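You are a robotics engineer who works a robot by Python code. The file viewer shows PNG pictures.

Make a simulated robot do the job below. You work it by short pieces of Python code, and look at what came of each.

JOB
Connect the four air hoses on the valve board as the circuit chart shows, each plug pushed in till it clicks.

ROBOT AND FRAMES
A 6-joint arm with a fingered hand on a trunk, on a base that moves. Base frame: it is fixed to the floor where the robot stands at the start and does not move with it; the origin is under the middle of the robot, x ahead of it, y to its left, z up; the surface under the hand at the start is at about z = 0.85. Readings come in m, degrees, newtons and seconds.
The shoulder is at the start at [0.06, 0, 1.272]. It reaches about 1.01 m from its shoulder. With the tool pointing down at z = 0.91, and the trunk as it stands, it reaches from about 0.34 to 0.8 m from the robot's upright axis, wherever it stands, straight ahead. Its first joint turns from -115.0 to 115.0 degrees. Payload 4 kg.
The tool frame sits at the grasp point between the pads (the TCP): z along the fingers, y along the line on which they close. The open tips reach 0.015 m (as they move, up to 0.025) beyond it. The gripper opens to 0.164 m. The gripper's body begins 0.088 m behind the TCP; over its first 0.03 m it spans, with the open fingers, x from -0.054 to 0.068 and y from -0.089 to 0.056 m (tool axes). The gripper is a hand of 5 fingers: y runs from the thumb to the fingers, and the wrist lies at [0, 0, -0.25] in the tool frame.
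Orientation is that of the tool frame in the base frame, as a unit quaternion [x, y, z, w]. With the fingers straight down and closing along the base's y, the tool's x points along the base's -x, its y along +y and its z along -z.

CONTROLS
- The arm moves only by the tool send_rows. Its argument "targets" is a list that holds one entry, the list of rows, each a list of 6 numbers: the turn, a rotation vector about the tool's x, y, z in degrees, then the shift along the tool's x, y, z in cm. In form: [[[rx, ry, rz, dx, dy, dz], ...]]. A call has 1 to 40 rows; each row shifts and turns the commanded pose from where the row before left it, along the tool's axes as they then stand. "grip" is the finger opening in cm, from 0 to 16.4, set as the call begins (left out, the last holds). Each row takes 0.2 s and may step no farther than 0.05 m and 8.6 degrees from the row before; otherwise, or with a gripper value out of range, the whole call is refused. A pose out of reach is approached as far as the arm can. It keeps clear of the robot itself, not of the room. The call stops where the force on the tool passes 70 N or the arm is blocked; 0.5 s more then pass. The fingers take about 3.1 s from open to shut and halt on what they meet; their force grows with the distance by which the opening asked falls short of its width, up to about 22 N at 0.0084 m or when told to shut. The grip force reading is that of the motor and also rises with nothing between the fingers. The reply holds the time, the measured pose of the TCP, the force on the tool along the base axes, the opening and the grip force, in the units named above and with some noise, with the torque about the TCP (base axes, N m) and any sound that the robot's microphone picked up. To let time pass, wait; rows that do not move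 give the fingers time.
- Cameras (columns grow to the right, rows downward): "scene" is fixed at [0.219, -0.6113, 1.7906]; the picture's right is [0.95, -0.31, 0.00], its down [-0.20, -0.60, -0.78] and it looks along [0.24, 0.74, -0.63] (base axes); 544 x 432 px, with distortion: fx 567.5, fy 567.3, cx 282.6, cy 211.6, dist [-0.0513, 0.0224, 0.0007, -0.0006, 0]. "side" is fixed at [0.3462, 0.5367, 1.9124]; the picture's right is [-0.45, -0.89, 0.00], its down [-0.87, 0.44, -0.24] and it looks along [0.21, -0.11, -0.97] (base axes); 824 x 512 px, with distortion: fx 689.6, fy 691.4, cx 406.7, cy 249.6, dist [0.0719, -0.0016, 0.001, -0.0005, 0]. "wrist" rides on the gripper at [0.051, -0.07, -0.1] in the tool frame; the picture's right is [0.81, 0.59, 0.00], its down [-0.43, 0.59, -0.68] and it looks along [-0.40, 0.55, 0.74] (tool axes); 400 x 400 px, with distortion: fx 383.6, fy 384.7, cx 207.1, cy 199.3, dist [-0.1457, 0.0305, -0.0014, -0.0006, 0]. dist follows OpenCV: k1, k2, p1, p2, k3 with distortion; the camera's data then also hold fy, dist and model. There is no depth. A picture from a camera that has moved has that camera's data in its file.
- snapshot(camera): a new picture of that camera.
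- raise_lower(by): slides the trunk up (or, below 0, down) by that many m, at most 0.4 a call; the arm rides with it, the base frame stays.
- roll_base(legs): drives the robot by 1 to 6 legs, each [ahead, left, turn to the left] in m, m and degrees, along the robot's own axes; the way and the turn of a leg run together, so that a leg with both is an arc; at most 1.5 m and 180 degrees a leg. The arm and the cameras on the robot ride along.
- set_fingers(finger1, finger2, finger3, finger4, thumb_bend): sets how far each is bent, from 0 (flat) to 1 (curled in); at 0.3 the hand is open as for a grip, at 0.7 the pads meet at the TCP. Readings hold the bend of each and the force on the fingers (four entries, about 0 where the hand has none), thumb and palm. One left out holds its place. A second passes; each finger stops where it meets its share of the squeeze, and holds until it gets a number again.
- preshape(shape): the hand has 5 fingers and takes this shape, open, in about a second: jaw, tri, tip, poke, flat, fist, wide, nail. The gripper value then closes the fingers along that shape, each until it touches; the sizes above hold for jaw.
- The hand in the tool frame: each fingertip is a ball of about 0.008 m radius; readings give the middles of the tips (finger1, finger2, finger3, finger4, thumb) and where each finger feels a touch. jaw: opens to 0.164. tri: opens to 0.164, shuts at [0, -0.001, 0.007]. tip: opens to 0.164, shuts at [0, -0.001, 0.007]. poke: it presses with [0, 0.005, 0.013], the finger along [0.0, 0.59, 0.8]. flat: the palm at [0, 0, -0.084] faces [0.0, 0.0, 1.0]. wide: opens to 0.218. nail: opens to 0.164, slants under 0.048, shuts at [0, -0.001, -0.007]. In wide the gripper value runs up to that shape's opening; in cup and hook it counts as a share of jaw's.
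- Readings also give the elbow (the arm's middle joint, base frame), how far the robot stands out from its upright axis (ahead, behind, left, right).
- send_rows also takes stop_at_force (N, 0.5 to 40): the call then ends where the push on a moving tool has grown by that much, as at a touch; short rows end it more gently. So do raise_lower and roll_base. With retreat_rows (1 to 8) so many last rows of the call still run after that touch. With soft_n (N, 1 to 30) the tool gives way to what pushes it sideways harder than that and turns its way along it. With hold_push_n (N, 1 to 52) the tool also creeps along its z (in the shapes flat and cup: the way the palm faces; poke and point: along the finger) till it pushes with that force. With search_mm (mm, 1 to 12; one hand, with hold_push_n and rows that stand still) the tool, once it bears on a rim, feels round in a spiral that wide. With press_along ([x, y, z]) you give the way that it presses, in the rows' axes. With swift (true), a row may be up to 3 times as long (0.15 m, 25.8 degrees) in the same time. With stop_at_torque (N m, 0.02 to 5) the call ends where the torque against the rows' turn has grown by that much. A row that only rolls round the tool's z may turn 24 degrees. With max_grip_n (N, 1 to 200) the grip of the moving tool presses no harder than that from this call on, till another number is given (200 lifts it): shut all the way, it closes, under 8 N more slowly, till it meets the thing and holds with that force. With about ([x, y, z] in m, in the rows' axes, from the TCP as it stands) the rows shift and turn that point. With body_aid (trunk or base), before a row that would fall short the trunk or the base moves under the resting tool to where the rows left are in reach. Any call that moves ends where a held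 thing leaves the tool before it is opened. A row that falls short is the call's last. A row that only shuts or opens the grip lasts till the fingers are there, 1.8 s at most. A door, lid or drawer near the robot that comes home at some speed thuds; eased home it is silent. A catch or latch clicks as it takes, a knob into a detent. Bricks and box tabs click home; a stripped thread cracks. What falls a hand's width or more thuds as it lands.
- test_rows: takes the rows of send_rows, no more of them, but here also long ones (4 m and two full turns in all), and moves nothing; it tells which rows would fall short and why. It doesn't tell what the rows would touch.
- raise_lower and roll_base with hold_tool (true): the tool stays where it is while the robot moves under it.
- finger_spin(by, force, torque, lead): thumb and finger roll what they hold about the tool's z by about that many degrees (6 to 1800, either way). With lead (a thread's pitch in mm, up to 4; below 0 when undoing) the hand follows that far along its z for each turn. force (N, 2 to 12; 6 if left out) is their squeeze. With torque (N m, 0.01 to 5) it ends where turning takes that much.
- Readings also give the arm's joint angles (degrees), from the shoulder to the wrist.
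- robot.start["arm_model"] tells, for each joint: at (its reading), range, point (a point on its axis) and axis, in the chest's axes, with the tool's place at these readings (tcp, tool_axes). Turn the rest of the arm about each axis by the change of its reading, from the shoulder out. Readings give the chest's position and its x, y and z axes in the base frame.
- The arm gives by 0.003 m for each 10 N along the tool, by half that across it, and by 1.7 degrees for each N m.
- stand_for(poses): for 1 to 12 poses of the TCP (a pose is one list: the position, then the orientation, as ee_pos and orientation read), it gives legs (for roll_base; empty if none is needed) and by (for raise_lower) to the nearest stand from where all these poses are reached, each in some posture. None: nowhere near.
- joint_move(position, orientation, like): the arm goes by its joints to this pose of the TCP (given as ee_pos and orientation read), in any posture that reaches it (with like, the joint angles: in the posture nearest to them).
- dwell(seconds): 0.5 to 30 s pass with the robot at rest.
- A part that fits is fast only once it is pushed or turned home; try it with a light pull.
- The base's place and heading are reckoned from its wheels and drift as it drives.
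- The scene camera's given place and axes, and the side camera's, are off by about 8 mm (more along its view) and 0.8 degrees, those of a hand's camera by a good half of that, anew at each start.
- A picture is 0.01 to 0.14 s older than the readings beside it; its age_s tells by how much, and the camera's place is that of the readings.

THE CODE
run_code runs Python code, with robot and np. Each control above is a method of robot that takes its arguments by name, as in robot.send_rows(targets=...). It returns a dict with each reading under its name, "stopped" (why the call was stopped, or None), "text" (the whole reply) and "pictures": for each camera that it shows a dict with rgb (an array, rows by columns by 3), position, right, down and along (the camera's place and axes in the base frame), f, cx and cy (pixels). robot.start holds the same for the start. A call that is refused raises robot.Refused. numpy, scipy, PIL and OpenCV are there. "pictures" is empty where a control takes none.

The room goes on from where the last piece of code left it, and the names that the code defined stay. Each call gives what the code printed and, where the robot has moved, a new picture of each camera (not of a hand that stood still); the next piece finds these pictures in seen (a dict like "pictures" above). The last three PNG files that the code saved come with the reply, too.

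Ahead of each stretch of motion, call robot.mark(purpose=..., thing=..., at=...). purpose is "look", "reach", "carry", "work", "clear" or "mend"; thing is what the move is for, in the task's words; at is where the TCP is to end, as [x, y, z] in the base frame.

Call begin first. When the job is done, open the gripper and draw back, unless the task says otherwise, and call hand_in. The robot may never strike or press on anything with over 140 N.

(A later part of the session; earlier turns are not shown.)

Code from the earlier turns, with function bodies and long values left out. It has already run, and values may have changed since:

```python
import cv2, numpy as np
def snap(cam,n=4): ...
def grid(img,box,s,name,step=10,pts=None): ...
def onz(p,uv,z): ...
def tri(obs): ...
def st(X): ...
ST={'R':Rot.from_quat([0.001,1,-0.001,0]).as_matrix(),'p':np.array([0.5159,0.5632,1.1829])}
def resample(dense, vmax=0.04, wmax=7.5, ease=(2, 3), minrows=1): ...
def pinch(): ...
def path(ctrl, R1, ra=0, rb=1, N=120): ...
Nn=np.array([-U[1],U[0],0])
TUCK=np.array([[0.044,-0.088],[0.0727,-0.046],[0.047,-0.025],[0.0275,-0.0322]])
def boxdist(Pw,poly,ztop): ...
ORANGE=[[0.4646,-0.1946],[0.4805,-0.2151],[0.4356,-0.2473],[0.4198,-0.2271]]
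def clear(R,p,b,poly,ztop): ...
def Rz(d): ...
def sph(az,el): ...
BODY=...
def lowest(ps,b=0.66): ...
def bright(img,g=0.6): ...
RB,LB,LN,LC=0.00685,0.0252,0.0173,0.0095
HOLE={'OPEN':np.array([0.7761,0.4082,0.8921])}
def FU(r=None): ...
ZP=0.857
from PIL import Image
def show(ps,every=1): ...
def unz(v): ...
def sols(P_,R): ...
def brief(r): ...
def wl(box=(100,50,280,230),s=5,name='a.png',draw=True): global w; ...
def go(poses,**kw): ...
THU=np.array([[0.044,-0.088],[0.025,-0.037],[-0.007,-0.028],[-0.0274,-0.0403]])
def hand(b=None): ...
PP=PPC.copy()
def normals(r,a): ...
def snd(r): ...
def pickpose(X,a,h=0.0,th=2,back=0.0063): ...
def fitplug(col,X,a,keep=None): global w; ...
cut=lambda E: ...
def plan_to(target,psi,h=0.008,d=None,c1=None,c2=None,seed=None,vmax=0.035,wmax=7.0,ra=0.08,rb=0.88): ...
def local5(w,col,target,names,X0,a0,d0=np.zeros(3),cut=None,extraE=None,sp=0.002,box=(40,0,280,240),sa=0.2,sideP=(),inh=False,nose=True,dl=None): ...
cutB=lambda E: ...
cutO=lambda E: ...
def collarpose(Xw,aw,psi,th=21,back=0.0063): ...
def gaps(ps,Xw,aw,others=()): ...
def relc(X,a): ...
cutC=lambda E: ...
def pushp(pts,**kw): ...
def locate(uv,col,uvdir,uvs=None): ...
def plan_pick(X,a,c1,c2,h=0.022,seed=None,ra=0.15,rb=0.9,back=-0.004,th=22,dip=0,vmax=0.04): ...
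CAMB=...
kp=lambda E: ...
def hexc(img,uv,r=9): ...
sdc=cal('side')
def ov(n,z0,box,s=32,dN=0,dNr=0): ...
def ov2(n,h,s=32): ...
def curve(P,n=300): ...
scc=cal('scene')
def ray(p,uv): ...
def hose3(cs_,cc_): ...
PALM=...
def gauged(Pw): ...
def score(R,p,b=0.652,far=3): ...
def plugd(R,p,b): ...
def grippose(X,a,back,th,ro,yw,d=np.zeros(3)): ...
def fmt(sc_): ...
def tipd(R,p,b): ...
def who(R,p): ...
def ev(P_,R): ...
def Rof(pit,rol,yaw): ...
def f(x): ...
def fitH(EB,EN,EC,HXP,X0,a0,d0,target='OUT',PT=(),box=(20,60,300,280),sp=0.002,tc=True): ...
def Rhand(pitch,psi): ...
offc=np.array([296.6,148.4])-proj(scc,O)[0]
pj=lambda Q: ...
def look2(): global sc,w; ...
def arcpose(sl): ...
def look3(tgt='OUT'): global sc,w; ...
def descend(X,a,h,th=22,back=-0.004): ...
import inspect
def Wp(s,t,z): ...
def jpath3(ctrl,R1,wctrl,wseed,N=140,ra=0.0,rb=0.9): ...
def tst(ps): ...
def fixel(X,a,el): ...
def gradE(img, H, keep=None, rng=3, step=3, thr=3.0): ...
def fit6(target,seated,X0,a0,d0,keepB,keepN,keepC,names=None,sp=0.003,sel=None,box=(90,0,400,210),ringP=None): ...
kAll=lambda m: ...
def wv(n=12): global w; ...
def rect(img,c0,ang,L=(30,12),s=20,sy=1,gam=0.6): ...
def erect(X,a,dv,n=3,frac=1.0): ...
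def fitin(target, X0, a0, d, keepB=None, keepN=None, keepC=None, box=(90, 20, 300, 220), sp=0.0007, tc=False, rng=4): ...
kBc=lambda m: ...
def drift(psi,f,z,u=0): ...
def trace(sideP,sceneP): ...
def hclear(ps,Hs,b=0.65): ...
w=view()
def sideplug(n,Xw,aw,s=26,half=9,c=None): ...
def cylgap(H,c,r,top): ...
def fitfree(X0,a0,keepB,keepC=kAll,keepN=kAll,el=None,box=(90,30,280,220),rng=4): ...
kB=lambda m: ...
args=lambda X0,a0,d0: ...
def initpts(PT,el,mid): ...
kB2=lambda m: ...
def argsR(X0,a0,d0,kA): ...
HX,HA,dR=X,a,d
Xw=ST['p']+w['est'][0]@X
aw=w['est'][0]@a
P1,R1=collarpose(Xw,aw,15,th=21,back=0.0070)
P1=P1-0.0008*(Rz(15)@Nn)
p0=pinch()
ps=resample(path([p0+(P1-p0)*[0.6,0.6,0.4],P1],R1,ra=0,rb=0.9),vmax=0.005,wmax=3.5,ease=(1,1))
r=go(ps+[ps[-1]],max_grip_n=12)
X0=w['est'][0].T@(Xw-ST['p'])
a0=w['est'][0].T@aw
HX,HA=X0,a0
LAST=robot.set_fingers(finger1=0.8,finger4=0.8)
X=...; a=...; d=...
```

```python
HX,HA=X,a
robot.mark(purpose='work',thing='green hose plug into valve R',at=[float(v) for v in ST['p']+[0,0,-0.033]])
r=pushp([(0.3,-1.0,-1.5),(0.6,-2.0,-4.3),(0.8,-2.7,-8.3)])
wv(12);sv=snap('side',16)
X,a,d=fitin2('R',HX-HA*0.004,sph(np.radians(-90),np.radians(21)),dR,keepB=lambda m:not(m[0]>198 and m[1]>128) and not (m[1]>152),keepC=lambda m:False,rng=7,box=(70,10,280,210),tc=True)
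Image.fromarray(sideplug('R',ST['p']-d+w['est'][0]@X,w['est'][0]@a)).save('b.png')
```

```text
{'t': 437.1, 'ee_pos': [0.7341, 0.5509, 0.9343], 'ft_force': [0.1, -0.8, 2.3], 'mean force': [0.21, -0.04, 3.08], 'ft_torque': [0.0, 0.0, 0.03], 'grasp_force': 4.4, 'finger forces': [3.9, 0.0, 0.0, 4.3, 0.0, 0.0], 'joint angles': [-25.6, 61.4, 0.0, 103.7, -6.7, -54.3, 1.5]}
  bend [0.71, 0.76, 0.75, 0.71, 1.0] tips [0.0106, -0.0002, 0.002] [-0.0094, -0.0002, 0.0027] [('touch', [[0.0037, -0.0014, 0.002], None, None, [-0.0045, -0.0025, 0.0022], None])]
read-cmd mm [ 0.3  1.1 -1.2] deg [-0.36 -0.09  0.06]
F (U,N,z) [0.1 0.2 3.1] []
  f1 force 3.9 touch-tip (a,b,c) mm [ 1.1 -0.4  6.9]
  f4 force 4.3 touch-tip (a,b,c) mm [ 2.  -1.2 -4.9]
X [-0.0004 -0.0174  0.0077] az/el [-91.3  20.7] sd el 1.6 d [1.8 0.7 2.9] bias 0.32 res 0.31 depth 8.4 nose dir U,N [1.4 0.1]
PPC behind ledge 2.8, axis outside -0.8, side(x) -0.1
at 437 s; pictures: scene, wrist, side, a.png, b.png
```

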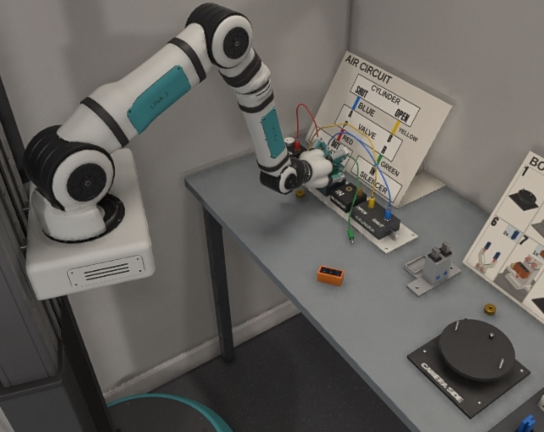

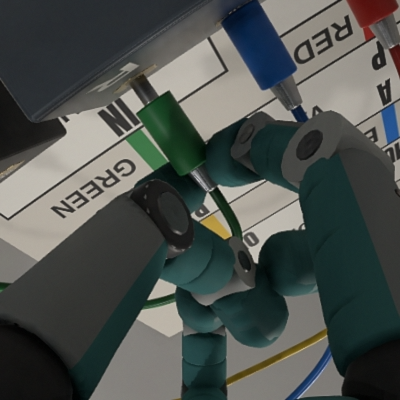

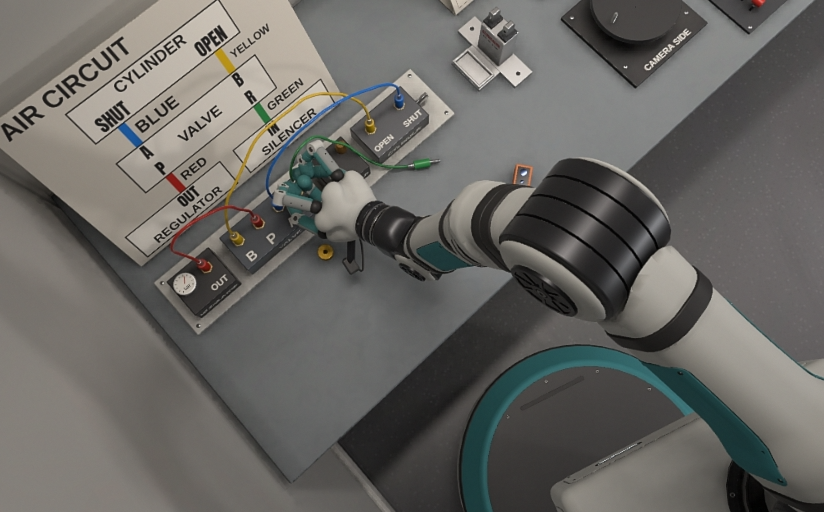

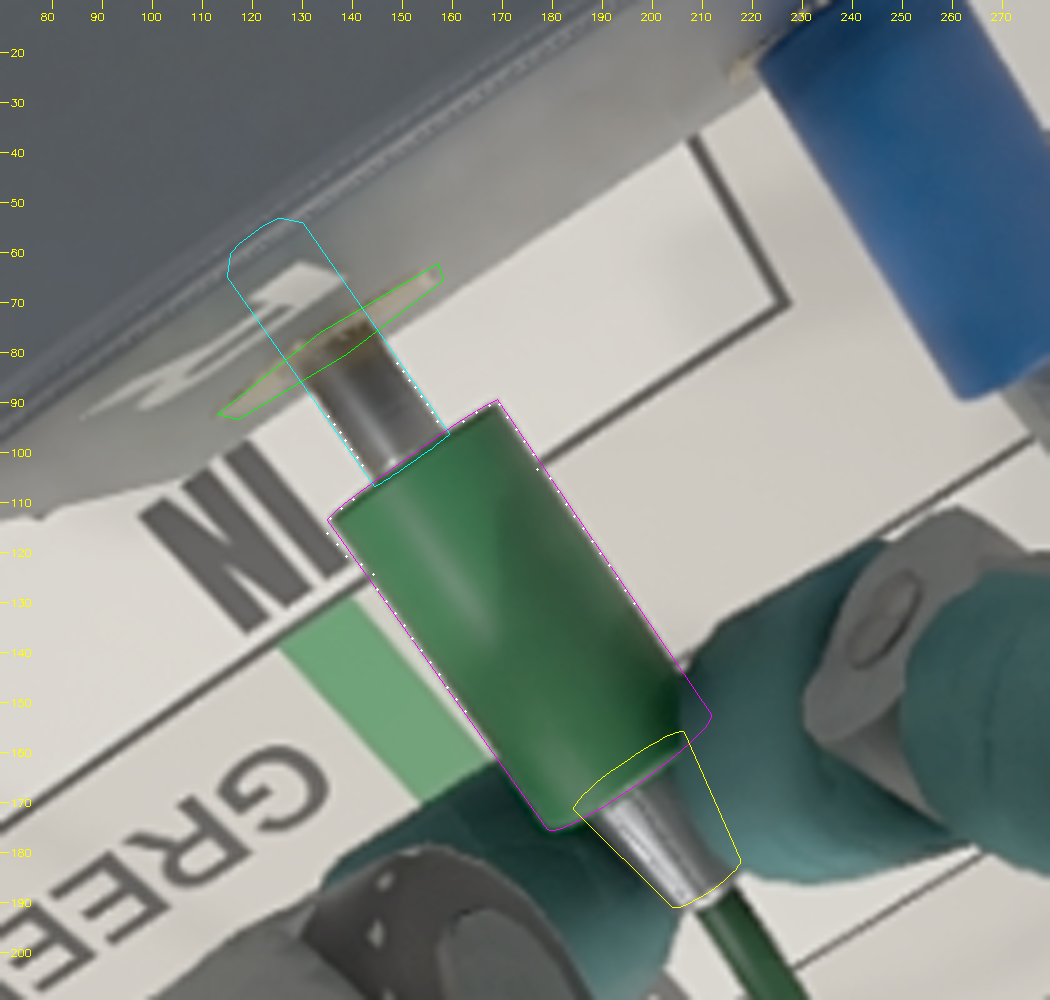

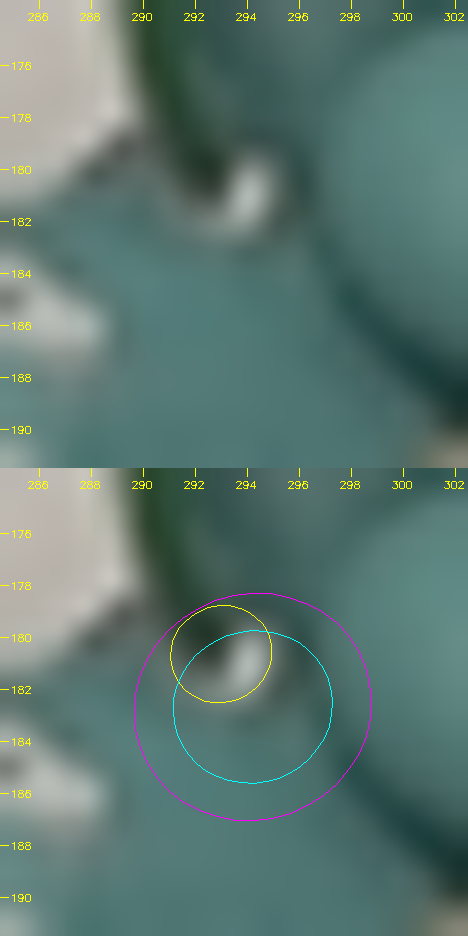

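```python
HX,HA=X,a
r=pushp([drift(15,-0.55*k,-3.3*k,0.1*k) for k in (1,2,3)])
F=FU(r)
if not r['stopped'] and abs(F[0])<1.6 and abs(F[1])<1.6 and not any('snap' in x for x in snd(r)):
    r=pushp([drift(15,-0.5*k,-3.0*k) for k in (1,2,3,4)],stop_at_force=12)
wl(box=(90,30,290,230),s=5,draw=False)
```

```text
{'t': 438.4, 'ee_pos': [0.7342, 0.5509, 0.9266], 'ft_force': [-0.5, -0.5, 8.7], 'mean force': [-0.3, 0.25, 8.01], 'ft_torque': [0.02, -0.01, 0.02], 'grasp_force': 4.6, 'finger forces': [5.1, 0.0, 0.0, 5.3, 0.0, 0.0], 'joint angles': [-25.4, 62.8, 0.0, 102.8, -6.9, -54.9, 1.5]}
  bend [0.72, 0.76, 0.75, 0.71, 1.0] tips [0.0092, 0.0015, 0.0017] [-0.0094, 0.0018, 0.0019] [('touch', [[0.0045, 0.0003, 0.0023], None, None, [-0.0036, 0.0007, 0.0016], None])]
read-cmd mm [1.7 2.2 1. ] deg [-0.18 -0.3   0.02]
F (U,N,z) [-0.3 -0.2  8. ] []
  f1 force 5.1 touch-tip (a,b,c) mm [1.4 0.1 4.7]
  f4 force 5.3 touch-tip (a,b,c) mm [ 0.8 -0.6 -5.8]
{'t': 439.8, 'ee_pos': [0.7322, 0.5494, 0.918], 'ft_force': [1.2, 0.6, 13.2], 'mean force': [0.91, 0.56, 13.09], 'ft_torque': [-0.01, -0.07, 0.01], 'grasp_force': 7.6, 'finger forces': [7.3, 0.0, 0.0, 7.7, 0.0, 0.1], 'joint angles': [-25.5, 64.2, 0.0, 102.2, -6.7, -56.0, 1.4]}
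  bend [0.72, 0.76, 0.75, 0.72, 1.0] tips [0.0097, 0.0046, 0.0008] [-0.0098, 0.0047, 0.0019] [('touch', [[0.0052, 0.0025, 0.0022], None, None, [-0.0052, 0.0022, 0.0026], None]), ('heard', 'snap')]
read-cmd mm [1.4 1.8 4.4] deg [-0.16 -0.57  0.11]
F (U,N,z) [-0.3  1.  13.1] ['heard: snap']
  f1 force 7.3 touch-tip (a,b,c) mm [2.6 0.5 4.4]
  f4 force 7.7 touch-tip (a,b,c) mm [ 2.5 -0.2 -4.7]
at 440 s; pictures: scene, wrist, side, a.png
```

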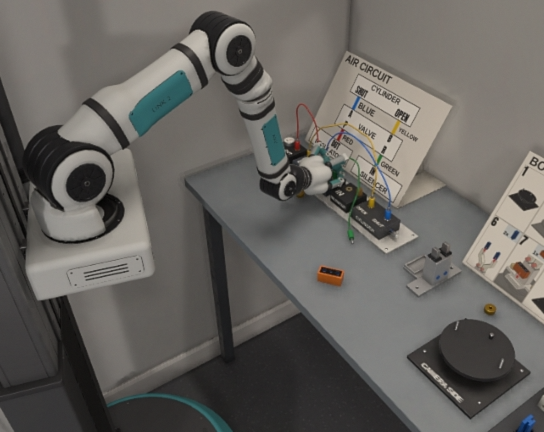

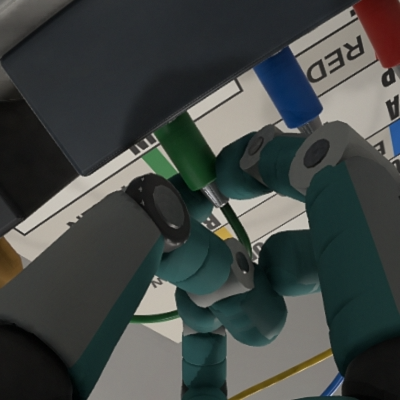

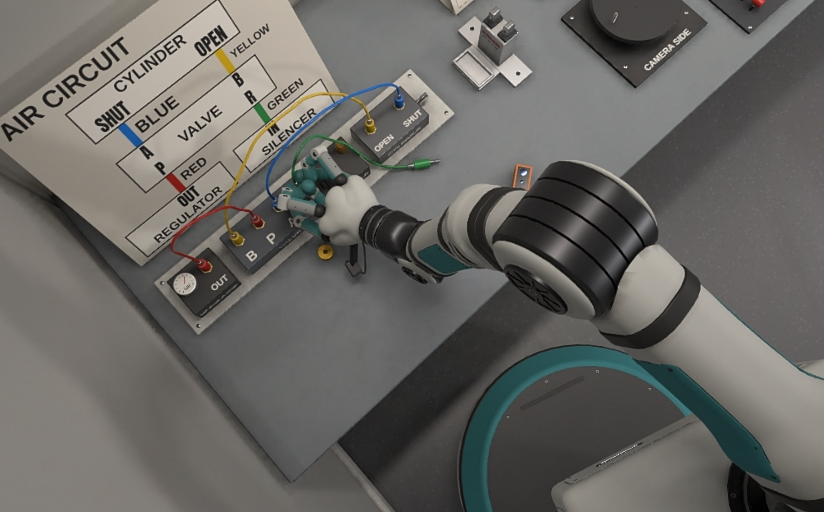

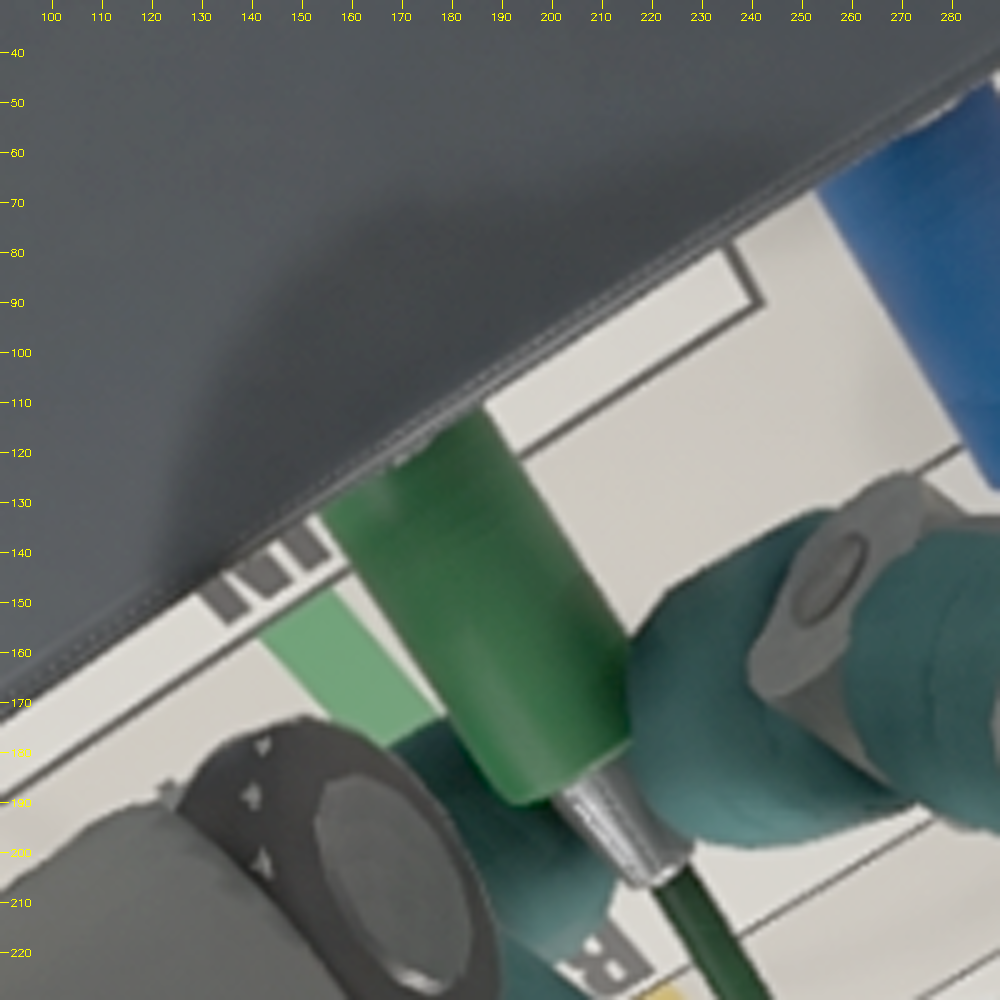

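```python
r=pushp([drift(15,1.3,6),drift(15,2.6,12),drift(15,3.5,17),drift(15,4.0,20.5)])
wl(box=(90,30,290,230),s=5,draw=False,name='b.png')
robot.mark(purpose='clear',thing='green hose plug in valve R',at=[float(v) for v in ST['p']])
LAST=robot.set_fingers(finger1=0.645,finger4=0.645);brief(LAST)
sv=snap('side',24);sc=snap('scene',24)
Image.fromarray(grid(bright(sv['rgb'],0.7),(330,120,460,200),10,None,5)).save('a.png')
Image.fromarray(grid(bright(sc['rgb'],0.7),(320,140,400,255),9,None,5)).save('c.png')
```

```text
{'t': 441.4, 'ee_pos': [0.7344, 0.5522, 0.9329], 'ft_force': [0.7, 0.1, 0.3], 'mean force': [0.89, 0.05, 0.11], 'ft_torque': [0.01, 0.01, -0.02], 'grasp_force': 2.8, 'finger forces': [2.3, 0.0, 0.1, 2.7, 0.0, 0.0], 'joint angles': [-25.6, 61.7, 0.0, 103.5, -6.7, -54.4, 1.6]}
  bend [0.71, 0.76, 0.75, 0.7, 1.0] tips [0.0086, -0.0048, 0.0031] [-0.0102, -0.0047, 0.0045] [('touch', [[0.0036, -0.0051, 0.0031], None, None, [-0.0043, -0.0061, 0.0035], None])]
read-cmd mm [ 0.2  2.5 -1.2] deg [-0.22 -0.17  0.04]
F (U,N,z) [0.2 0.9 0.1] []
  f1 force 2.3 touch-tip (a,b,c) mm [ 0.4 -0.1  5. ]
  f4 force 2.7 touch-tip (a,b,c) mm [ 0.8 -1.4 -5.9]
{'t': 442.7, 'ee_pos': [0.7341, 0.552, 0.9326], 'ft_force': [-0.2, -0.3, 0.3], 'mean force': [0.28, -0.03, 0.18], 'ft_torque': [-0.02, 0.04, 0.02], 'grasp_force': 0.0, 'finger forces': [0.0, 0.1, 0.0, 0.0, 0.0, 0.1], 'joint angles': [-25.6, 61.8, 0.0, 103.5, -6.7, -54.3, 1.6]}
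  bend [0.64, 0.76, 0.75, 0.64, 1.0] tips [0.0206, -0.0063, 0.006] [-0.0196, -0.0061, 0.0061] []
at 443 s; pictures: scene, wrist, side, b.png, a.png, c.png
```

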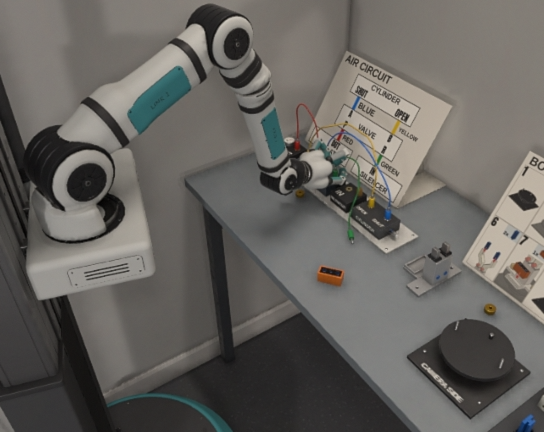

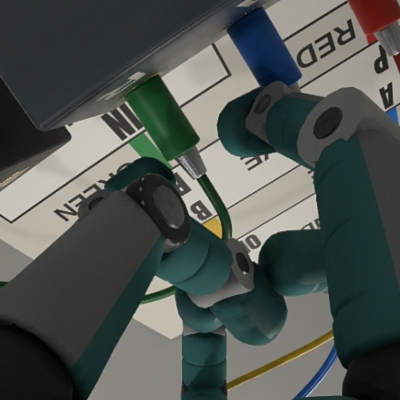

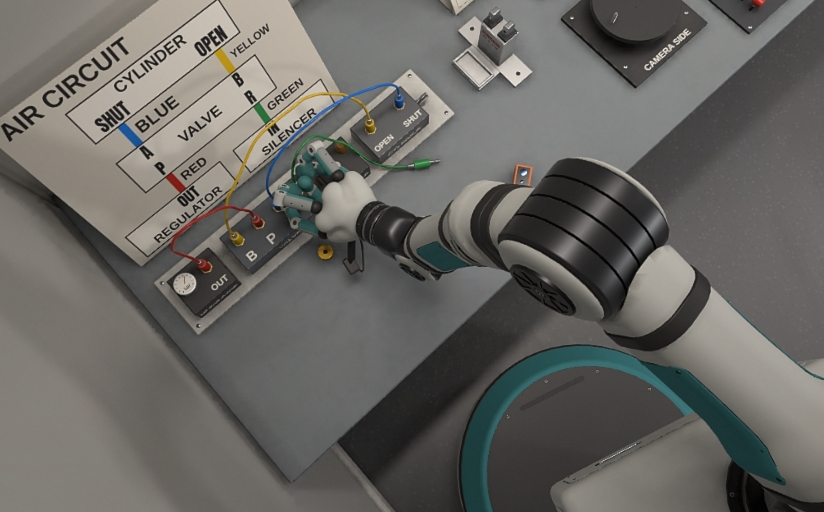

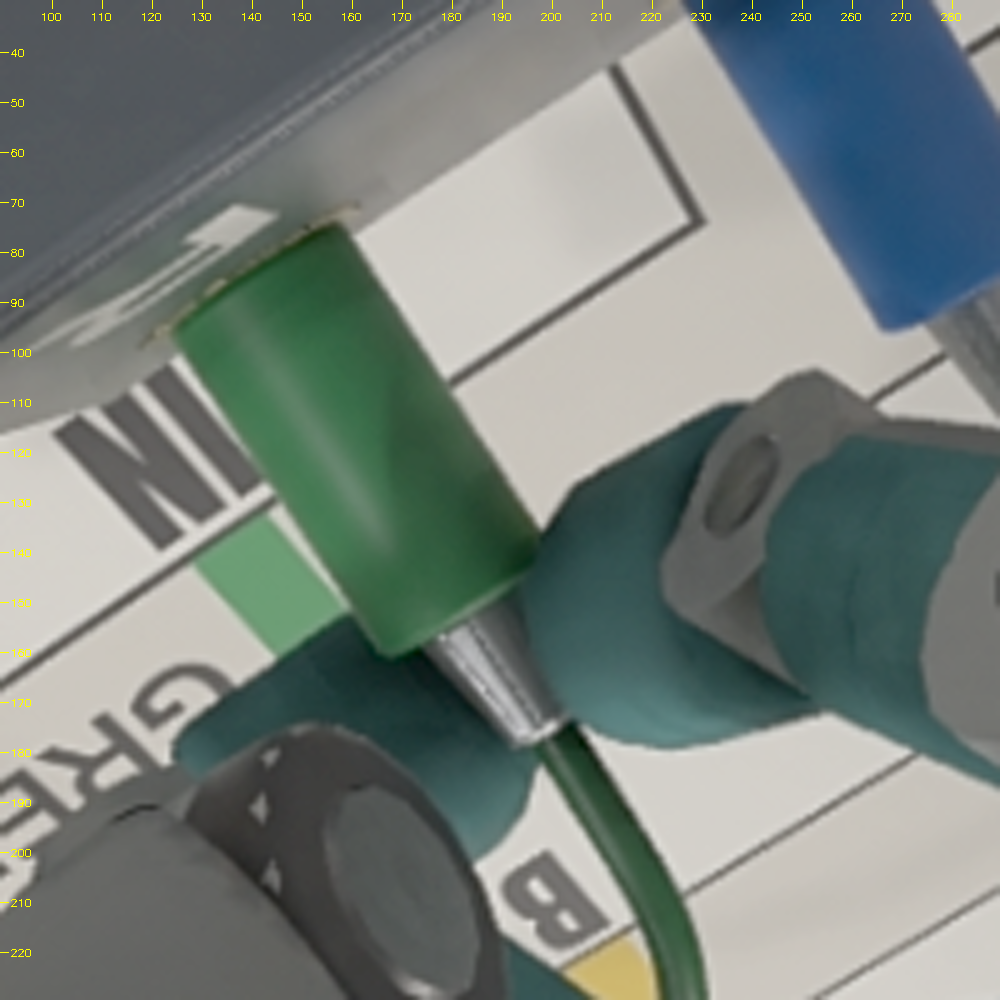

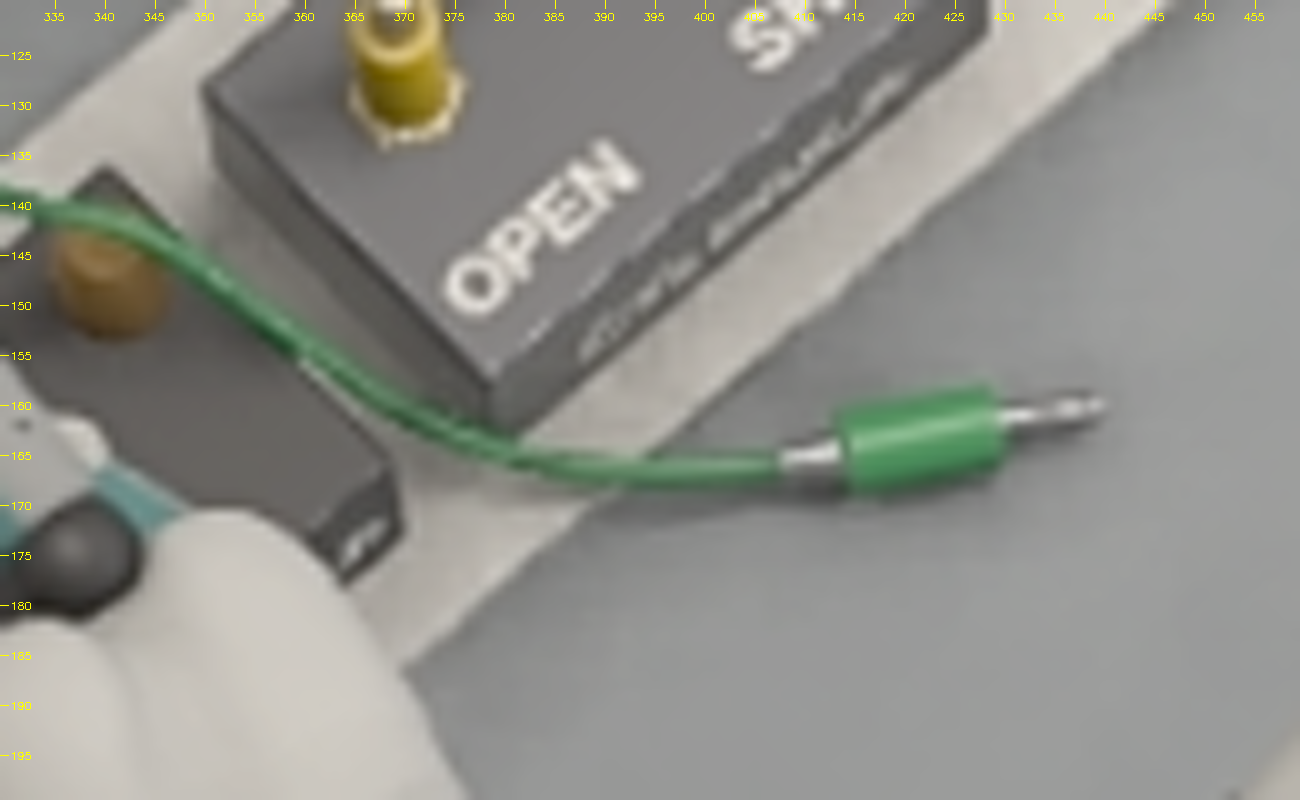

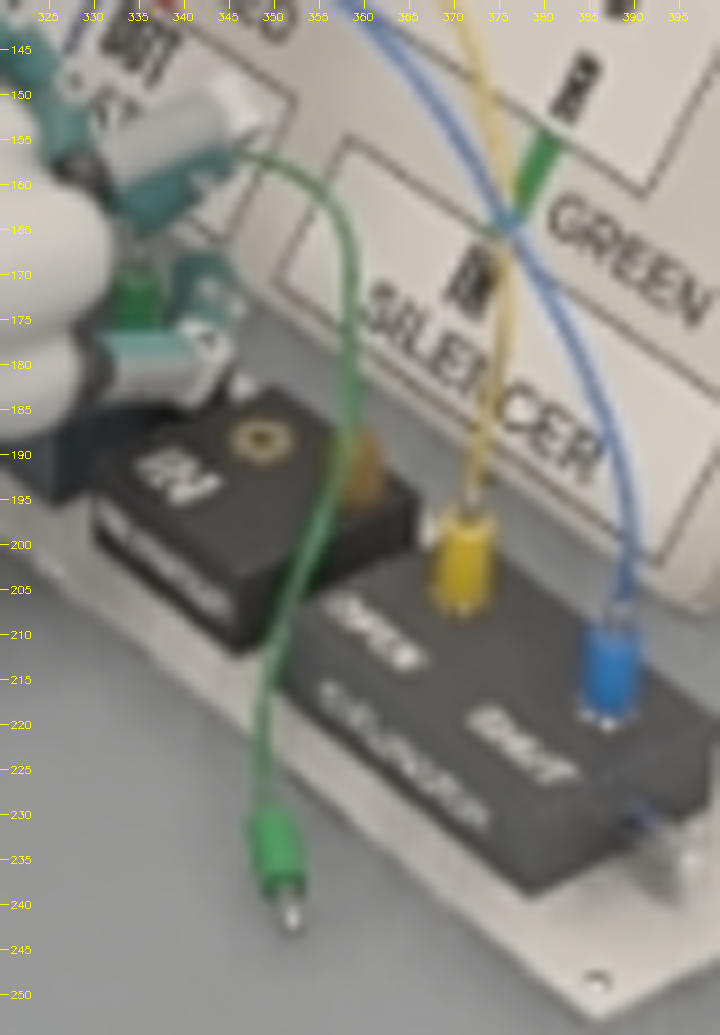

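```python
def T3(a_,b_):
    o=tri([(sdc,np.array(a_,float)),(scc,np.array(b_,float)-offc)]);return np.array(o[0] if isinstance(o,tuple) else o)
tp,cn,ce=T3((440,160),(352.2,242.3)),T3((421.7,163.5),(350.3,234.5)),T3((407.5,165.8),(349,227.5))
for q in (tp,cn,ce): print(st(q),q[2].round(4))
HG=trace(np.array([(300,140),(312,136),(330,138.5),(343,143),(360,155),(375,163),(392,166.5),(407,165.8)],float),[(352,158.5),(357,163),(358.7,175),(358.3,187),(355,199),(351,210),(348.8,219),(349,227)]);print(np.c_[st(HG),HG[:,2].round(3)])
SB=st(onz(sdc,np.array([[309,163],[340,136],[369,166],[338,192.]]),0.892));print(SB);print(st(onz(sdc,np.array([[370,186],[448,120.]]),0.855)))
CYL=[[0.307,0.0225],[0.307,-0.0436],[0.4137,-0.0436],[0.4137,0.0225]];SIL=[[0.2235,0.021],[0.2235,-0.046],[0.288,-0.046],[0.288,0.021]]
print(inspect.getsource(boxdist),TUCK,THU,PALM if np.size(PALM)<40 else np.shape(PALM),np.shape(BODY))
Xp,ap=locate((421.7,163.5),'green',np.array([10,-2.]))
for th in (10,16,22,28):
  for yaw in (0,12,24):
    a_=Rz(yaw)@ap;P1,R1=pickpose(Xp.copy(),a_,0.002,th=th,back=-0.004);p_=P1-R1@PP
    print(th,yaw,'cyl',clear(R1,p_,0.645,CYL,0.892),'sil',min(clear(R1,p_,0.645,SIL,0.892).values()))
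```

```text
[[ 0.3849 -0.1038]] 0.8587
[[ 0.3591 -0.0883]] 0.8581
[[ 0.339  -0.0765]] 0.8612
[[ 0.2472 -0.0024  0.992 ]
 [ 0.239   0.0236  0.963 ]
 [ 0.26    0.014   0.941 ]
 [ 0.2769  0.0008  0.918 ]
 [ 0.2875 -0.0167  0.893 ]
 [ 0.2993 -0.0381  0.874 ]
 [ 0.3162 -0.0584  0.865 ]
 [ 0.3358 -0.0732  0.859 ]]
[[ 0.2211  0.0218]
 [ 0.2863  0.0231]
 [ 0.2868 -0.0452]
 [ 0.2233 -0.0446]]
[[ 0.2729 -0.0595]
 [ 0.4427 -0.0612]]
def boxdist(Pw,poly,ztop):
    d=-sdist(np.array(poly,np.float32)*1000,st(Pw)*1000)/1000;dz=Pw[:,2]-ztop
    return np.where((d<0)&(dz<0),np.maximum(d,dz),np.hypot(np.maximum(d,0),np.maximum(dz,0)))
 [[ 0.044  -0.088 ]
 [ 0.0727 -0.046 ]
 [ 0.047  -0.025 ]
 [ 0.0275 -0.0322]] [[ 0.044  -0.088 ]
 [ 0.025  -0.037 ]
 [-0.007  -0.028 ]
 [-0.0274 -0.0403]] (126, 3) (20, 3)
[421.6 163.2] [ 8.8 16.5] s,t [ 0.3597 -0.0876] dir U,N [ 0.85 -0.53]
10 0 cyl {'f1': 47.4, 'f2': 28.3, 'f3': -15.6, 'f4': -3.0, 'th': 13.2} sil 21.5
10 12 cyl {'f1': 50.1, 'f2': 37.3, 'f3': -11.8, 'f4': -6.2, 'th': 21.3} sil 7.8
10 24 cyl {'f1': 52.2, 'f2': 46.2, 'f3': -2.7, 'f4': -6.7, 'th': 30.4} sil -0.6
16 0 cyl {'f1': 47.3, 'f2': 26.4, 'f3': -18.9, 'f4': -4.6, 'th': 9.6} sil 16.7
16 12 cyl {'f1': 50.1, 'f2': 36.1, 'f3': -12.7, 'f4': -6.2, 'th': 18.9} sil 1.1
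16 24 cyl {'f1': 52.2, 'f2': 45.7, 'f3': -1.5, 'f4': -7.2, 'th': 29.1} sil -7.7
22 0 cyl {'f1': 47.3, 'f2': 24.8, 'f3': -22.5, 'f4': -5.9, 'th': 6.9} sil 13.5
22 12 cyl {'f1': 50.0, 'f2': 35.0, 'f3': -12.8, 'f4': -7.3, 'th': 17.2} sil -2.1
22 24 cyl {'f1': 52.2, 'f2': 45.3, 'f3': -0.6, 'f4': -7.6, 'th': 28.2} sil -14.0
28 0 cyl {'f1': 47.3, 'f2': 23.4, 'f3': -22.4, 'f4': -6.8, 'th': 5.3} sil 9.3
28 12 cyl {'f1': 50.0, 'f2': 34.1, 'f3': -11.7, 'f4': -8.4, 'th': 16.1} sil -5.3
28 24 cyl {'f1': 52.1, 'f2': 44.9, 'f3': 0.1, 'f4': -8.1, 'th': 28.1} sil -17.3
at 443 s; pictures: none, as the robot has not moved
```

```python
PLT=[[0.0,0.04],[0.0,-0.0605],[0.45,-0.0605],[0.45,0.04]]
HGd=np.concatenate([np.linspace(p_,q_,8) for p_,q_ in zip(HG[1:-1],HG[2:])])
for th in (0,-10,-20,-30):
  for yaw in (-15,0,15):
    for back in (-0.010,-0.019):
        a_=Rz(yaw)@ap;P1,R1=pickpose(Xp.copy(),ap,0.003,th=th,back=back);R1=Rz(yaw)@R1;p_=P1-R1@PP
        c1=clear(R1,p_,0.645,CYL,0.892);Hh=hand(0.645);hs={n:int(1e3*(np.min(np.linalg.norm((p_+Q@R1.T)[:,None]-HGd[None],axis=2))-0.010)) for n,Q in Hh.items()}
        print(th,yaw,back,'cyl f3 %.0f f4 %.0f'%(c1['f3'],c1['f4']),'sil %.0f'%min(clear(R1,p_,0.645,SIL,0.892).values()),'plate %.0f'%min(clear(R1,p_,0.645,PLT,0.855).values()),'hose',hs['f2'],hs['f3'],'low',lowest([(R1,p_)]),[q for q in sols(P1,R1)])
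```

```text
0 -15 -0.01 cyl f3 -7 f4 12 sil 22 plate 9 hose 23 36 low [0.004] [[-13, 61, 81, 0, 38, -46]]
0 -15 -0.019 cyl f3 -7 f4 17 sil 28 plate 13 hose 24 38 low [0.004] [[-12, 60, 82, 0, 38, -47]]
0 0 -0.01 cyl f3 -7 f4 3 sil 37 plate 5 hose 31 28 low [0.004] [[-13, 61, 81, 0, 38, -61]]
0 0 -0.019 cyl f3 -6 f4 7 sil 43 plate 9 hose 32 31 low [0.004] [[-12, 60, 82, 0, 38, -62]]
0 15 -0.01 cyl f3 -4 f4 -4 sil 24 plate 3 hose 36 19 low [0.004] [[-13, 61, 81, 0, 38, -76]]
0 15 -0.019 cyl f3 -1 f4 -0 sil 30 plate 6 hose 38 23 low [0.004] [[-12, 60, 82, 0, 38, -77]]
-10 -15 -0.01 cyl f3 -0 f4 16 sil 32 plate 8 hose 30 41 low [0.004] [[-9, 58, 88, 16, 29, -63]]
-10 -15 -0.019 cyl f3 0 f4 21 sil 39 plate 13 hose 32 43 low [0.004] [[-9, 57, 89, 16, 28, -65]]
-10 0 -0.01 cyl f3 -0 f4 5 sil 44 plate 5 hose 36 35 low [0.004] [[-9, 59, 86, 17, 32, -80]]
-10 0 -0.019 cyl f3 1 f4 10 sil 51 plate 8 hose 38 37 low [0.004] [[-8, 58, 87, 17, 32, -81]]
-10 15 -0.01 cyl f3 2 f4 -4 sil 35 plate 2 hose 40 28 low [0.004] [[-8, 60, 83, 17, 36, -94]]
-10 15 -0.019 cyl f3 5 f4 0 sil 42 plate 6 hose 42 31 low [0.004] [[-8, 60, 84, 17, 36, -95]]
-20 -15 -0.01 cyl f3 6 f4 20 sil 43 plate 8 hose 37 44 low [0.003] [[-6, 57, 93, -137, -24, 88], [-6, 57, 93, 43, 24, -92]]
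-20 -15 -0.019 cyl f3 8 f4 25 sil 50 plate 13 hose 39 48 low [0.003] [[-5, 56, 94, -136, -24, 86], [-5, 56, 94, 44, 24, -94]]
-20 0 -0.01 cyl f3 6 f4 7 sil 52 plate 4 hose 41 41 low [0.003] [[-5, 59, 89, -142, -31, 78], [-5, 59, 89, 38, 31, -102]]
-20 0 -0.019 cyl f3 8 f4 12 sil 60 plate 8 hose 43 44 low [0.003] [[-4, 58, 90, -141, -31, 77], [-4, 58, 90, 39, 31, -103]]
-20 15 -0.01 cyl f3 7 f4 -4 sil 45 plate 2 hose 44 36 low [0.003] [[-4, 61, 84, -147, -38, 68], [-4, 61, 84, 33, 38, -112]]
-20 15 -0.019 cyl f3 10 f4 0 sil 53 plate 5 hose 47 38 low [0.003] [[-3, 60, 85, -147, -38, 67], [-3, 60, 85, 33, 38, -113]]
-30 -15 -0.01 cyl f3 12 f4 21 sil 52 plate 8 hose 43 48 low [0.003] [[-2, 57, 97, -107, -26, 56], [-2, 57, 97, 73, 26, -124]]
-30 -15 -0.019 cyl f3 14 f4 26 sil 60 plate 13 hose 45 52 low [0.003] [[-1, 57, 98, -107, -26, 55], [-1, 57, 98, 73, 26, -125]]
-30 0 -0.01 cyl f3 11 f4 10 sil 60 plate 4 hose 45 46 low [0.003] [[-1, 60, 91, -123, -34, 57], [-1, 60, 91, 58, 34, -123]]
-30 0 -0.019 cyl f3 14 f4 15 sil 68 plate 7 hose 48 49 low [0.003] [[0, 59, 91, -123, -35, 56], [0, 59, 91, 57, 35, -124]]
-30 15 -0.01 cyl f3 12 f4 -4 sil 54 plate 1 hose 47 43 low [0.003] [[0, 63, 83, -134, -44, 54], [0, 63, 83, 46, 44, -126]]
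-30 15 -0.019 cyl f3 15 f4 1 sil 62 plate 4 hose 52 45 low [0.003] [[0, 63, 84, -134, -44, 53], [0, 63, 84, 46, 44, -127]]
at 443 s; pictures: none, as the robot has not moved
```

```python
for s_,t_ in ((0.345,-0.12),(0.34,-0.13),(0.335,-0.14)):
    for yaw in (0,-15,-30,-45):
        a_=Rz(yaw)@ap;Xt=Wp(s_,t_,ZP)+a_*(LB/2-0.004);P1,R1=pickpose(Xt.copy(),a_,0.002,th=22,back=-0.004);p_=P1-R1@PP
        print(s_,t_,yaw,'cyl',min(clear(R1,p_,0.645,CYL,0.892).values()),'sil',min(clear(R1,p_,0.645,SIL,0.892).values()),'orange',min(clear(R1,p_,0.645,ORANGE,0.8785).values()))
P1,R1=pickpose(Xp.copy(),ap,0.020,th=-26,back=-0.006);R1=Rz(-8)@R1;so=sols(P1,R1);print(so);p=pinch();fw=Rz(15)@Nn
dense=jpath3([p-0.09*fw+[0,0,0.008],Wp(.25,-.17,0.99),P1+[0,0,0.08]-0.025*Nn,P1],R1,[(-3,-42,-5),(5,10,-70)],[q for q in so if q[4]>0][0][3:],ra=0.10,rb=0.88)
ps=resample(dense,vmax=0.035,wmax=7);show(ps);tst(ps)
print('hose',hclear(ps,HGd));print('cyl',[min(clear(R_,p_,0.645,CYL,0.892).values()) for R_,p_ in ps[-8:]]);print('cam',[round(float((p_+CAMB@R_.T)[:,2].min()),3) for R_,p_ in ps[::3]])
for n in ('OPEN','SHUT'): print(n,[cylgap(p_+np.concatenate(list(hand(0.645).values())+[BODY])@R_.T,HOLE[n],0.004,1.02) for R_,p_ in ps[-10:]])
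```

```text
0.345 -0.12 0 cyl -4.4 sil 6.0 orange 110.8
0.345 -0.12 -15 cyl -14.0 sil 26.4 orange 118.8
0.345 -0.12 -30 cyl -15.3 sil 17.3 orange 115.1
0.345 -0.12 -45 cyl -14.0 sil 0.2 orange 106.6
0.34 -0.13 0 cyl 5.2 sil 3.6 orange 108.7
0.34 -0.13 -15 cyl -7.3 sil 21.5 orange 115.4
0.34 -0.13 -30 cyl -9.8 sil 27.3 orange 109.9
0.34 -0.13 -45 cyl -6.3 sil 10.2 orange 101.4
0.335 -0.14 0 cyl 16.0 sil 9.3 orange 107.4
0.335 -0.14 -15 cyl 2.7 sil 19.0 orange 111.8
0.335 -0.14 -30 cyl 0.2 sil 37.2 orange 104.7
0.335 -0.14 -45 cyl 3.7 sil 20.2 orange 96.3
[[-3, 56, 94, -126, -29, 69], [-3, 56, 94, 54, 29, -111]]
q0 [-25.  62. 103.  -7. -54.   2.] q1 [  -4.   55.   95.   54.   28. -111.] turn 86.0 direct 55.0
0 [ 0.184 -0.006] 0.93 a [ 0.19 -0.72 -0.67] z [-0.24  0.9  -0.37] 0.034 [-25.  60. 106.  -7. -54.   2.]
1 [ 0.191 -0.027] 0.934 a [ 0.19 -0.74 -0.65] z [-0.23  0.89 -0.4 ] 0.042 [-25.  58. 110.  -7. -54.   2.]
2 [ 0.203 -0.055] 0.94 a [ 0.24 -0.79 -0.57] z [-0.2   0.85 -0.49] 0.057 [-25.  52. 116.  -6. -49.  -2.]
3 [ 0.214 -0.073] 0.946 a [ 0.31 -0.81 -0.49] z [-0.17  0.81 -0.56] 0.068 [-25.  48. 119.  -4. -44.  -8.]
4 [ 0.224 -0.087] 0.95 a [ 0.38 -0.83 -0.41] z [-0.14  0.77 -0.62] 0.079 [-25.  45. 121.  -2. -38. -14.]
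5 [ 0.234 -0.098] 0.954 a [ 0.44 -0.84 -0.33] z [-0.11  0.73 -0.67] 0.089 [-24.  42. 123.  -0. -32. -21.]
6 [ 0.245 -0.106] 0.956 a [ 0.5  -0.83 -0.23] z [-0.08  0.68 -0.73] 0.093 [-24.  40. 123.   2. -26. -28.]
7 [ 0.257 -0.113] 0.958 a [ 0.56 -0.82 -0.13] z [-0.05  0.63 -0.77] 0.094 [-23.  38. 122.   5. -19. -36.]
8 [ 0.269 -0.117] 0.958 a [ 0.61 -0.79 -0.03] z [-0.03  0.57 -0.82] 0.095 [-22.  37. 121.   8. -13. -45.]
9 [ 0.283 -0.12 ] 0.956 a [ 0.66 -0.75  0.07] z [-0.02  0.49 -0.87] 0.094 [-20.  37. 119.  13.  -5. -56.]
10 [ 0.3   -0.119] 0.952 a [ 0.71 -0.69  0.14] z [-0.03  0.41 -0.91] 0.09 [-18.  38. 115.  19.   4. -68.]
11 [ 0.318 -0.115] 0.943 a [ 0.75 -0.64  0.17] z [-0.1   0.32 -0.94] 0.083 [-14.  40. 110.  29.  13. -83.]
12 [ 0.333 -0.108] 0.931 a [ 0.78 -0.61  0.12] z [-0.2   0.28 -0.94] 0.072 [ -9.  44. 104.  40.  21. -97.]
13 [ 0.343 -0.101] 0.917 a [ 0.78 -0.63  0.03] z [-0.3   0.28 -0.91] 0.059 [  -5.   48.  101.   50.   27. -107.]
14 [ 0.351 -0.093] 0.901 a [ 0.77 -0.64 -0.  ] z [-0.33  0.29 -0.9 ] 0.043 [  -4.   51.   98.   54.   28. -111.]
15 [ 0.354 -0.087] 0.886 a [ 0.76 -0.65 -0.  ] z [-0.33  0.29 -0.9 ] 0.028 [  -4.   54.   96.   54.   28. -111.]
16 [ 0.354 -0.084] 0.878 a [ 0.76 -0.65 -0.  ] z [-0.33  0.28 -0.9 ] 0.02 [  -4.   55.   95.   54.   28. -111.]
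['every row is in reach']
hose [35, 46, 63, 77, 86, 93, 98, 102, 103, 100, 93, 81, 65, 52, 39, 27, 21]
cyl [88.3, 83.0, 72.1, 57.2, 43.0, 27.8, 17.5, 14.6]
cam [0.891, 0.933, 0.97, 1.003, 1.0, 0.947]
OPEN [102.5, 99.3, 90.6, 76.6, 58.2, 41.9, 35.1, 32.5, 29.1, 27.2]
SHUT [135.1, 128.7, 118.9, 105.1, 88.1, 74.3, 55.2, 41.6, 34.7, 32.5]
at 443 s; pictures: scene, wrist, side
```

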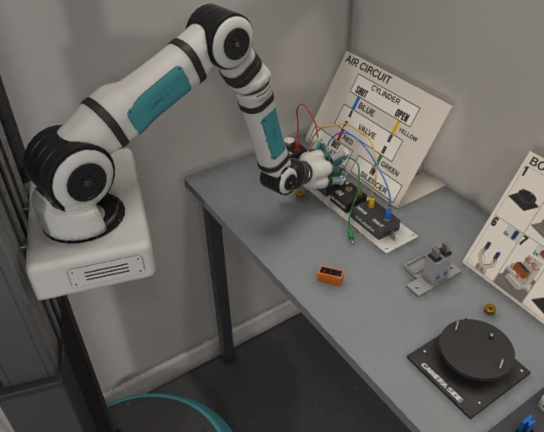

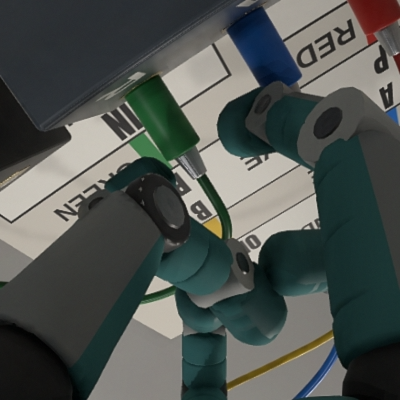

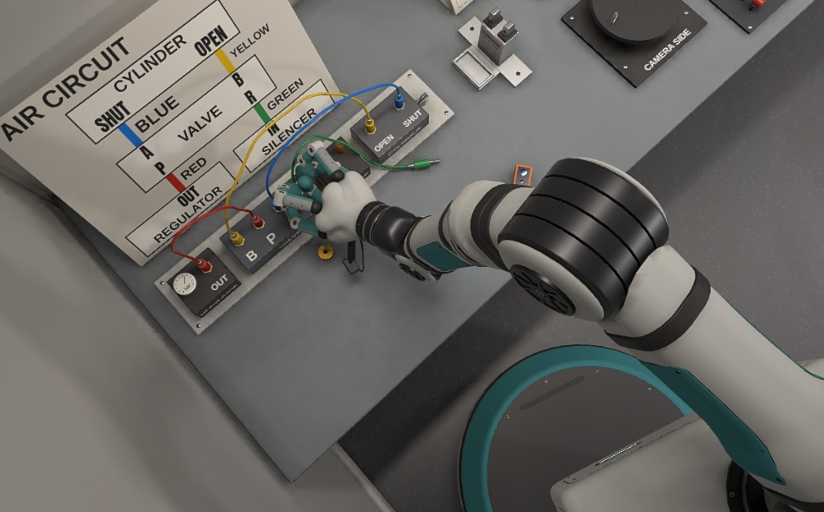

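```python
best=None
for wc in ([(12,-32,-20),(40,5,-85)],[(5,-38,-12),(30,5,-80)],[(0,-40,-8),(20,8,-75)],[(-3,-42,-5),(5,10,-70)]):
    dense=jpath3([p-0.09*fw+[0,0,0.008],Wp(.25,-.16,0.98),P1+[0,0,0.07]-0.025*Nn,P1],R1,wc,[54,29,-111],ra=0.10,rb=0.88)
    ps=resample(dense,vmax=0.03,wmax=6)
    if tst(ps): best=ps;break
ps=best;show(ps,2);print('hose',min(hclear(ps,HGd)),'cyl',min(min(clear(R_,p_,0.645,CYL,0.892).values()) for R_,p_ in ps))
robot.mark(purpose='reach',thing='green hose second plug',at=[float(v) for v in ps[-1][1]])
r=go(ps,max_grip_n=7);print(r['stopped'],snd(r),FU(r))
sv=snap('side',8);Xp2,ap2=fitplug('green',Xp,ap)
```

```text
q0 [-25.  62. 103.  -7. -54.   2.] q1 [  -4.   55.   95.   54.   28. -111.] turn 80.0 direct 55.0
['every row is in reach']
0 [ 0.184 -0.004] 0.93 a [ 0.19 -0.72 -0.67] z [-0.24  0.9  -0.37] 0.034 [-25.  61. 105.  -7. -54.   2.]
2 [ 0.197 -0.042] 0.936 a [ 0.22 -0.77 -0.6 ] z [-0.19  0.87 -0.46] 0.049 [-26.  55. 113.  -4. -51.  -2.]
4 [ 0.213 -0.07 ] 0.943 a [ 0.3  -0.83 -0.46] z [-0.1   0.81 -0.58] 0.066 [-27.  48. 118.   4. -41. -14.]
6 [ 0.231 -0.092] 0.949 a [ 0.39 -0.87 -0.3 ] z [-0.03  0.73 -0.69] 0.085 [-27.  43. 121.  13. -30. -28.]
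8 [ 0.255 -0.108] 0.952 a [ 0.47 -0.87 -0.12] z [ 0.02  0.62 -0.79] 0.089 [-25.  39. 120.  22. -18. -46.]
10 [ 0.284 -0.116] 0.949 a [ 0.56 -0.83  0.05] z [-0.    0.48 -0.88] 0.087 [-21.  38. 117.  32.  -4. -67.]
12 [ 0.317 -0.113] 0.937 a [ 0.67 -0.74  0.11] z [-0.12  0.35 -0.93] 0.077 [-13.  41. 110.  43.  12. -90.]
14 [ 0.343 -0.1  ] 0.913 a [ 0.76 -0.65  0.02] z [-0.3   0.29 -0.91] 0.055 [  -5.   48.  101.   53.   26. -108.]
16 [ 0.354 -0.087] 0.885 a [ 0.76 -0.65 -0.  ] z [-0.33  0.28 -0.9 ] 0.027 [  -4.   54.   96.   54.   28. -111.]
17 [ 0.354 -0.084] 0.878 a [ 0.76 -0.65 -0.  ] z [-0.33  0.28 -0.9 ] 0.02 [  -4.   55.   95.   54.   28. -111.]
hose 21 cyl 14.6
{'t': 446.7, 'ee_pos': [0.7017, 0.3614, 0.8837], 'ft_force': [0.5, -0.1, 0.7], 'ft_torque': [-0.02, 0.0, 0.01], 'grasp_force': 0.0, 'finger forces': [0.0, 0.0, 0.1, 0.1, 0.0, 0.1], 'joint angles': [-3.7, 55.4, 0.0, 94.5, 54.3, 28.5, -111.0]}
  bend [0.64, 0.76, 0.75, 0.64, 1.0] tips [0.0206, -0.0063, 0.006] [-0.0194, -0.0064, 0.0071] []
read-cmd mm [-0.4  0.3 -1.9] deg [-0.13  0.05  0.18]
None [] [0.2 0.5 0.7]
fit [0.7031 0.3581 0.857 ] head -106.8 res 0.86 150
fit [0.6999 0.3554 0.8603] head -106.7 res 0.37 150
fit [0.6977 0.3533 0.8628] head -107.3 res 0.76 150
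f1 behind ledge -4.4 side -18.9 z 27.5
f4 behind ledge -8.6 side 20.9 z 26.4
PP behind ledge -3.4 side 1.9 z 28.0
plug z 0.8628
at 447 s; pictures: scene, wrist, side, a.png
```

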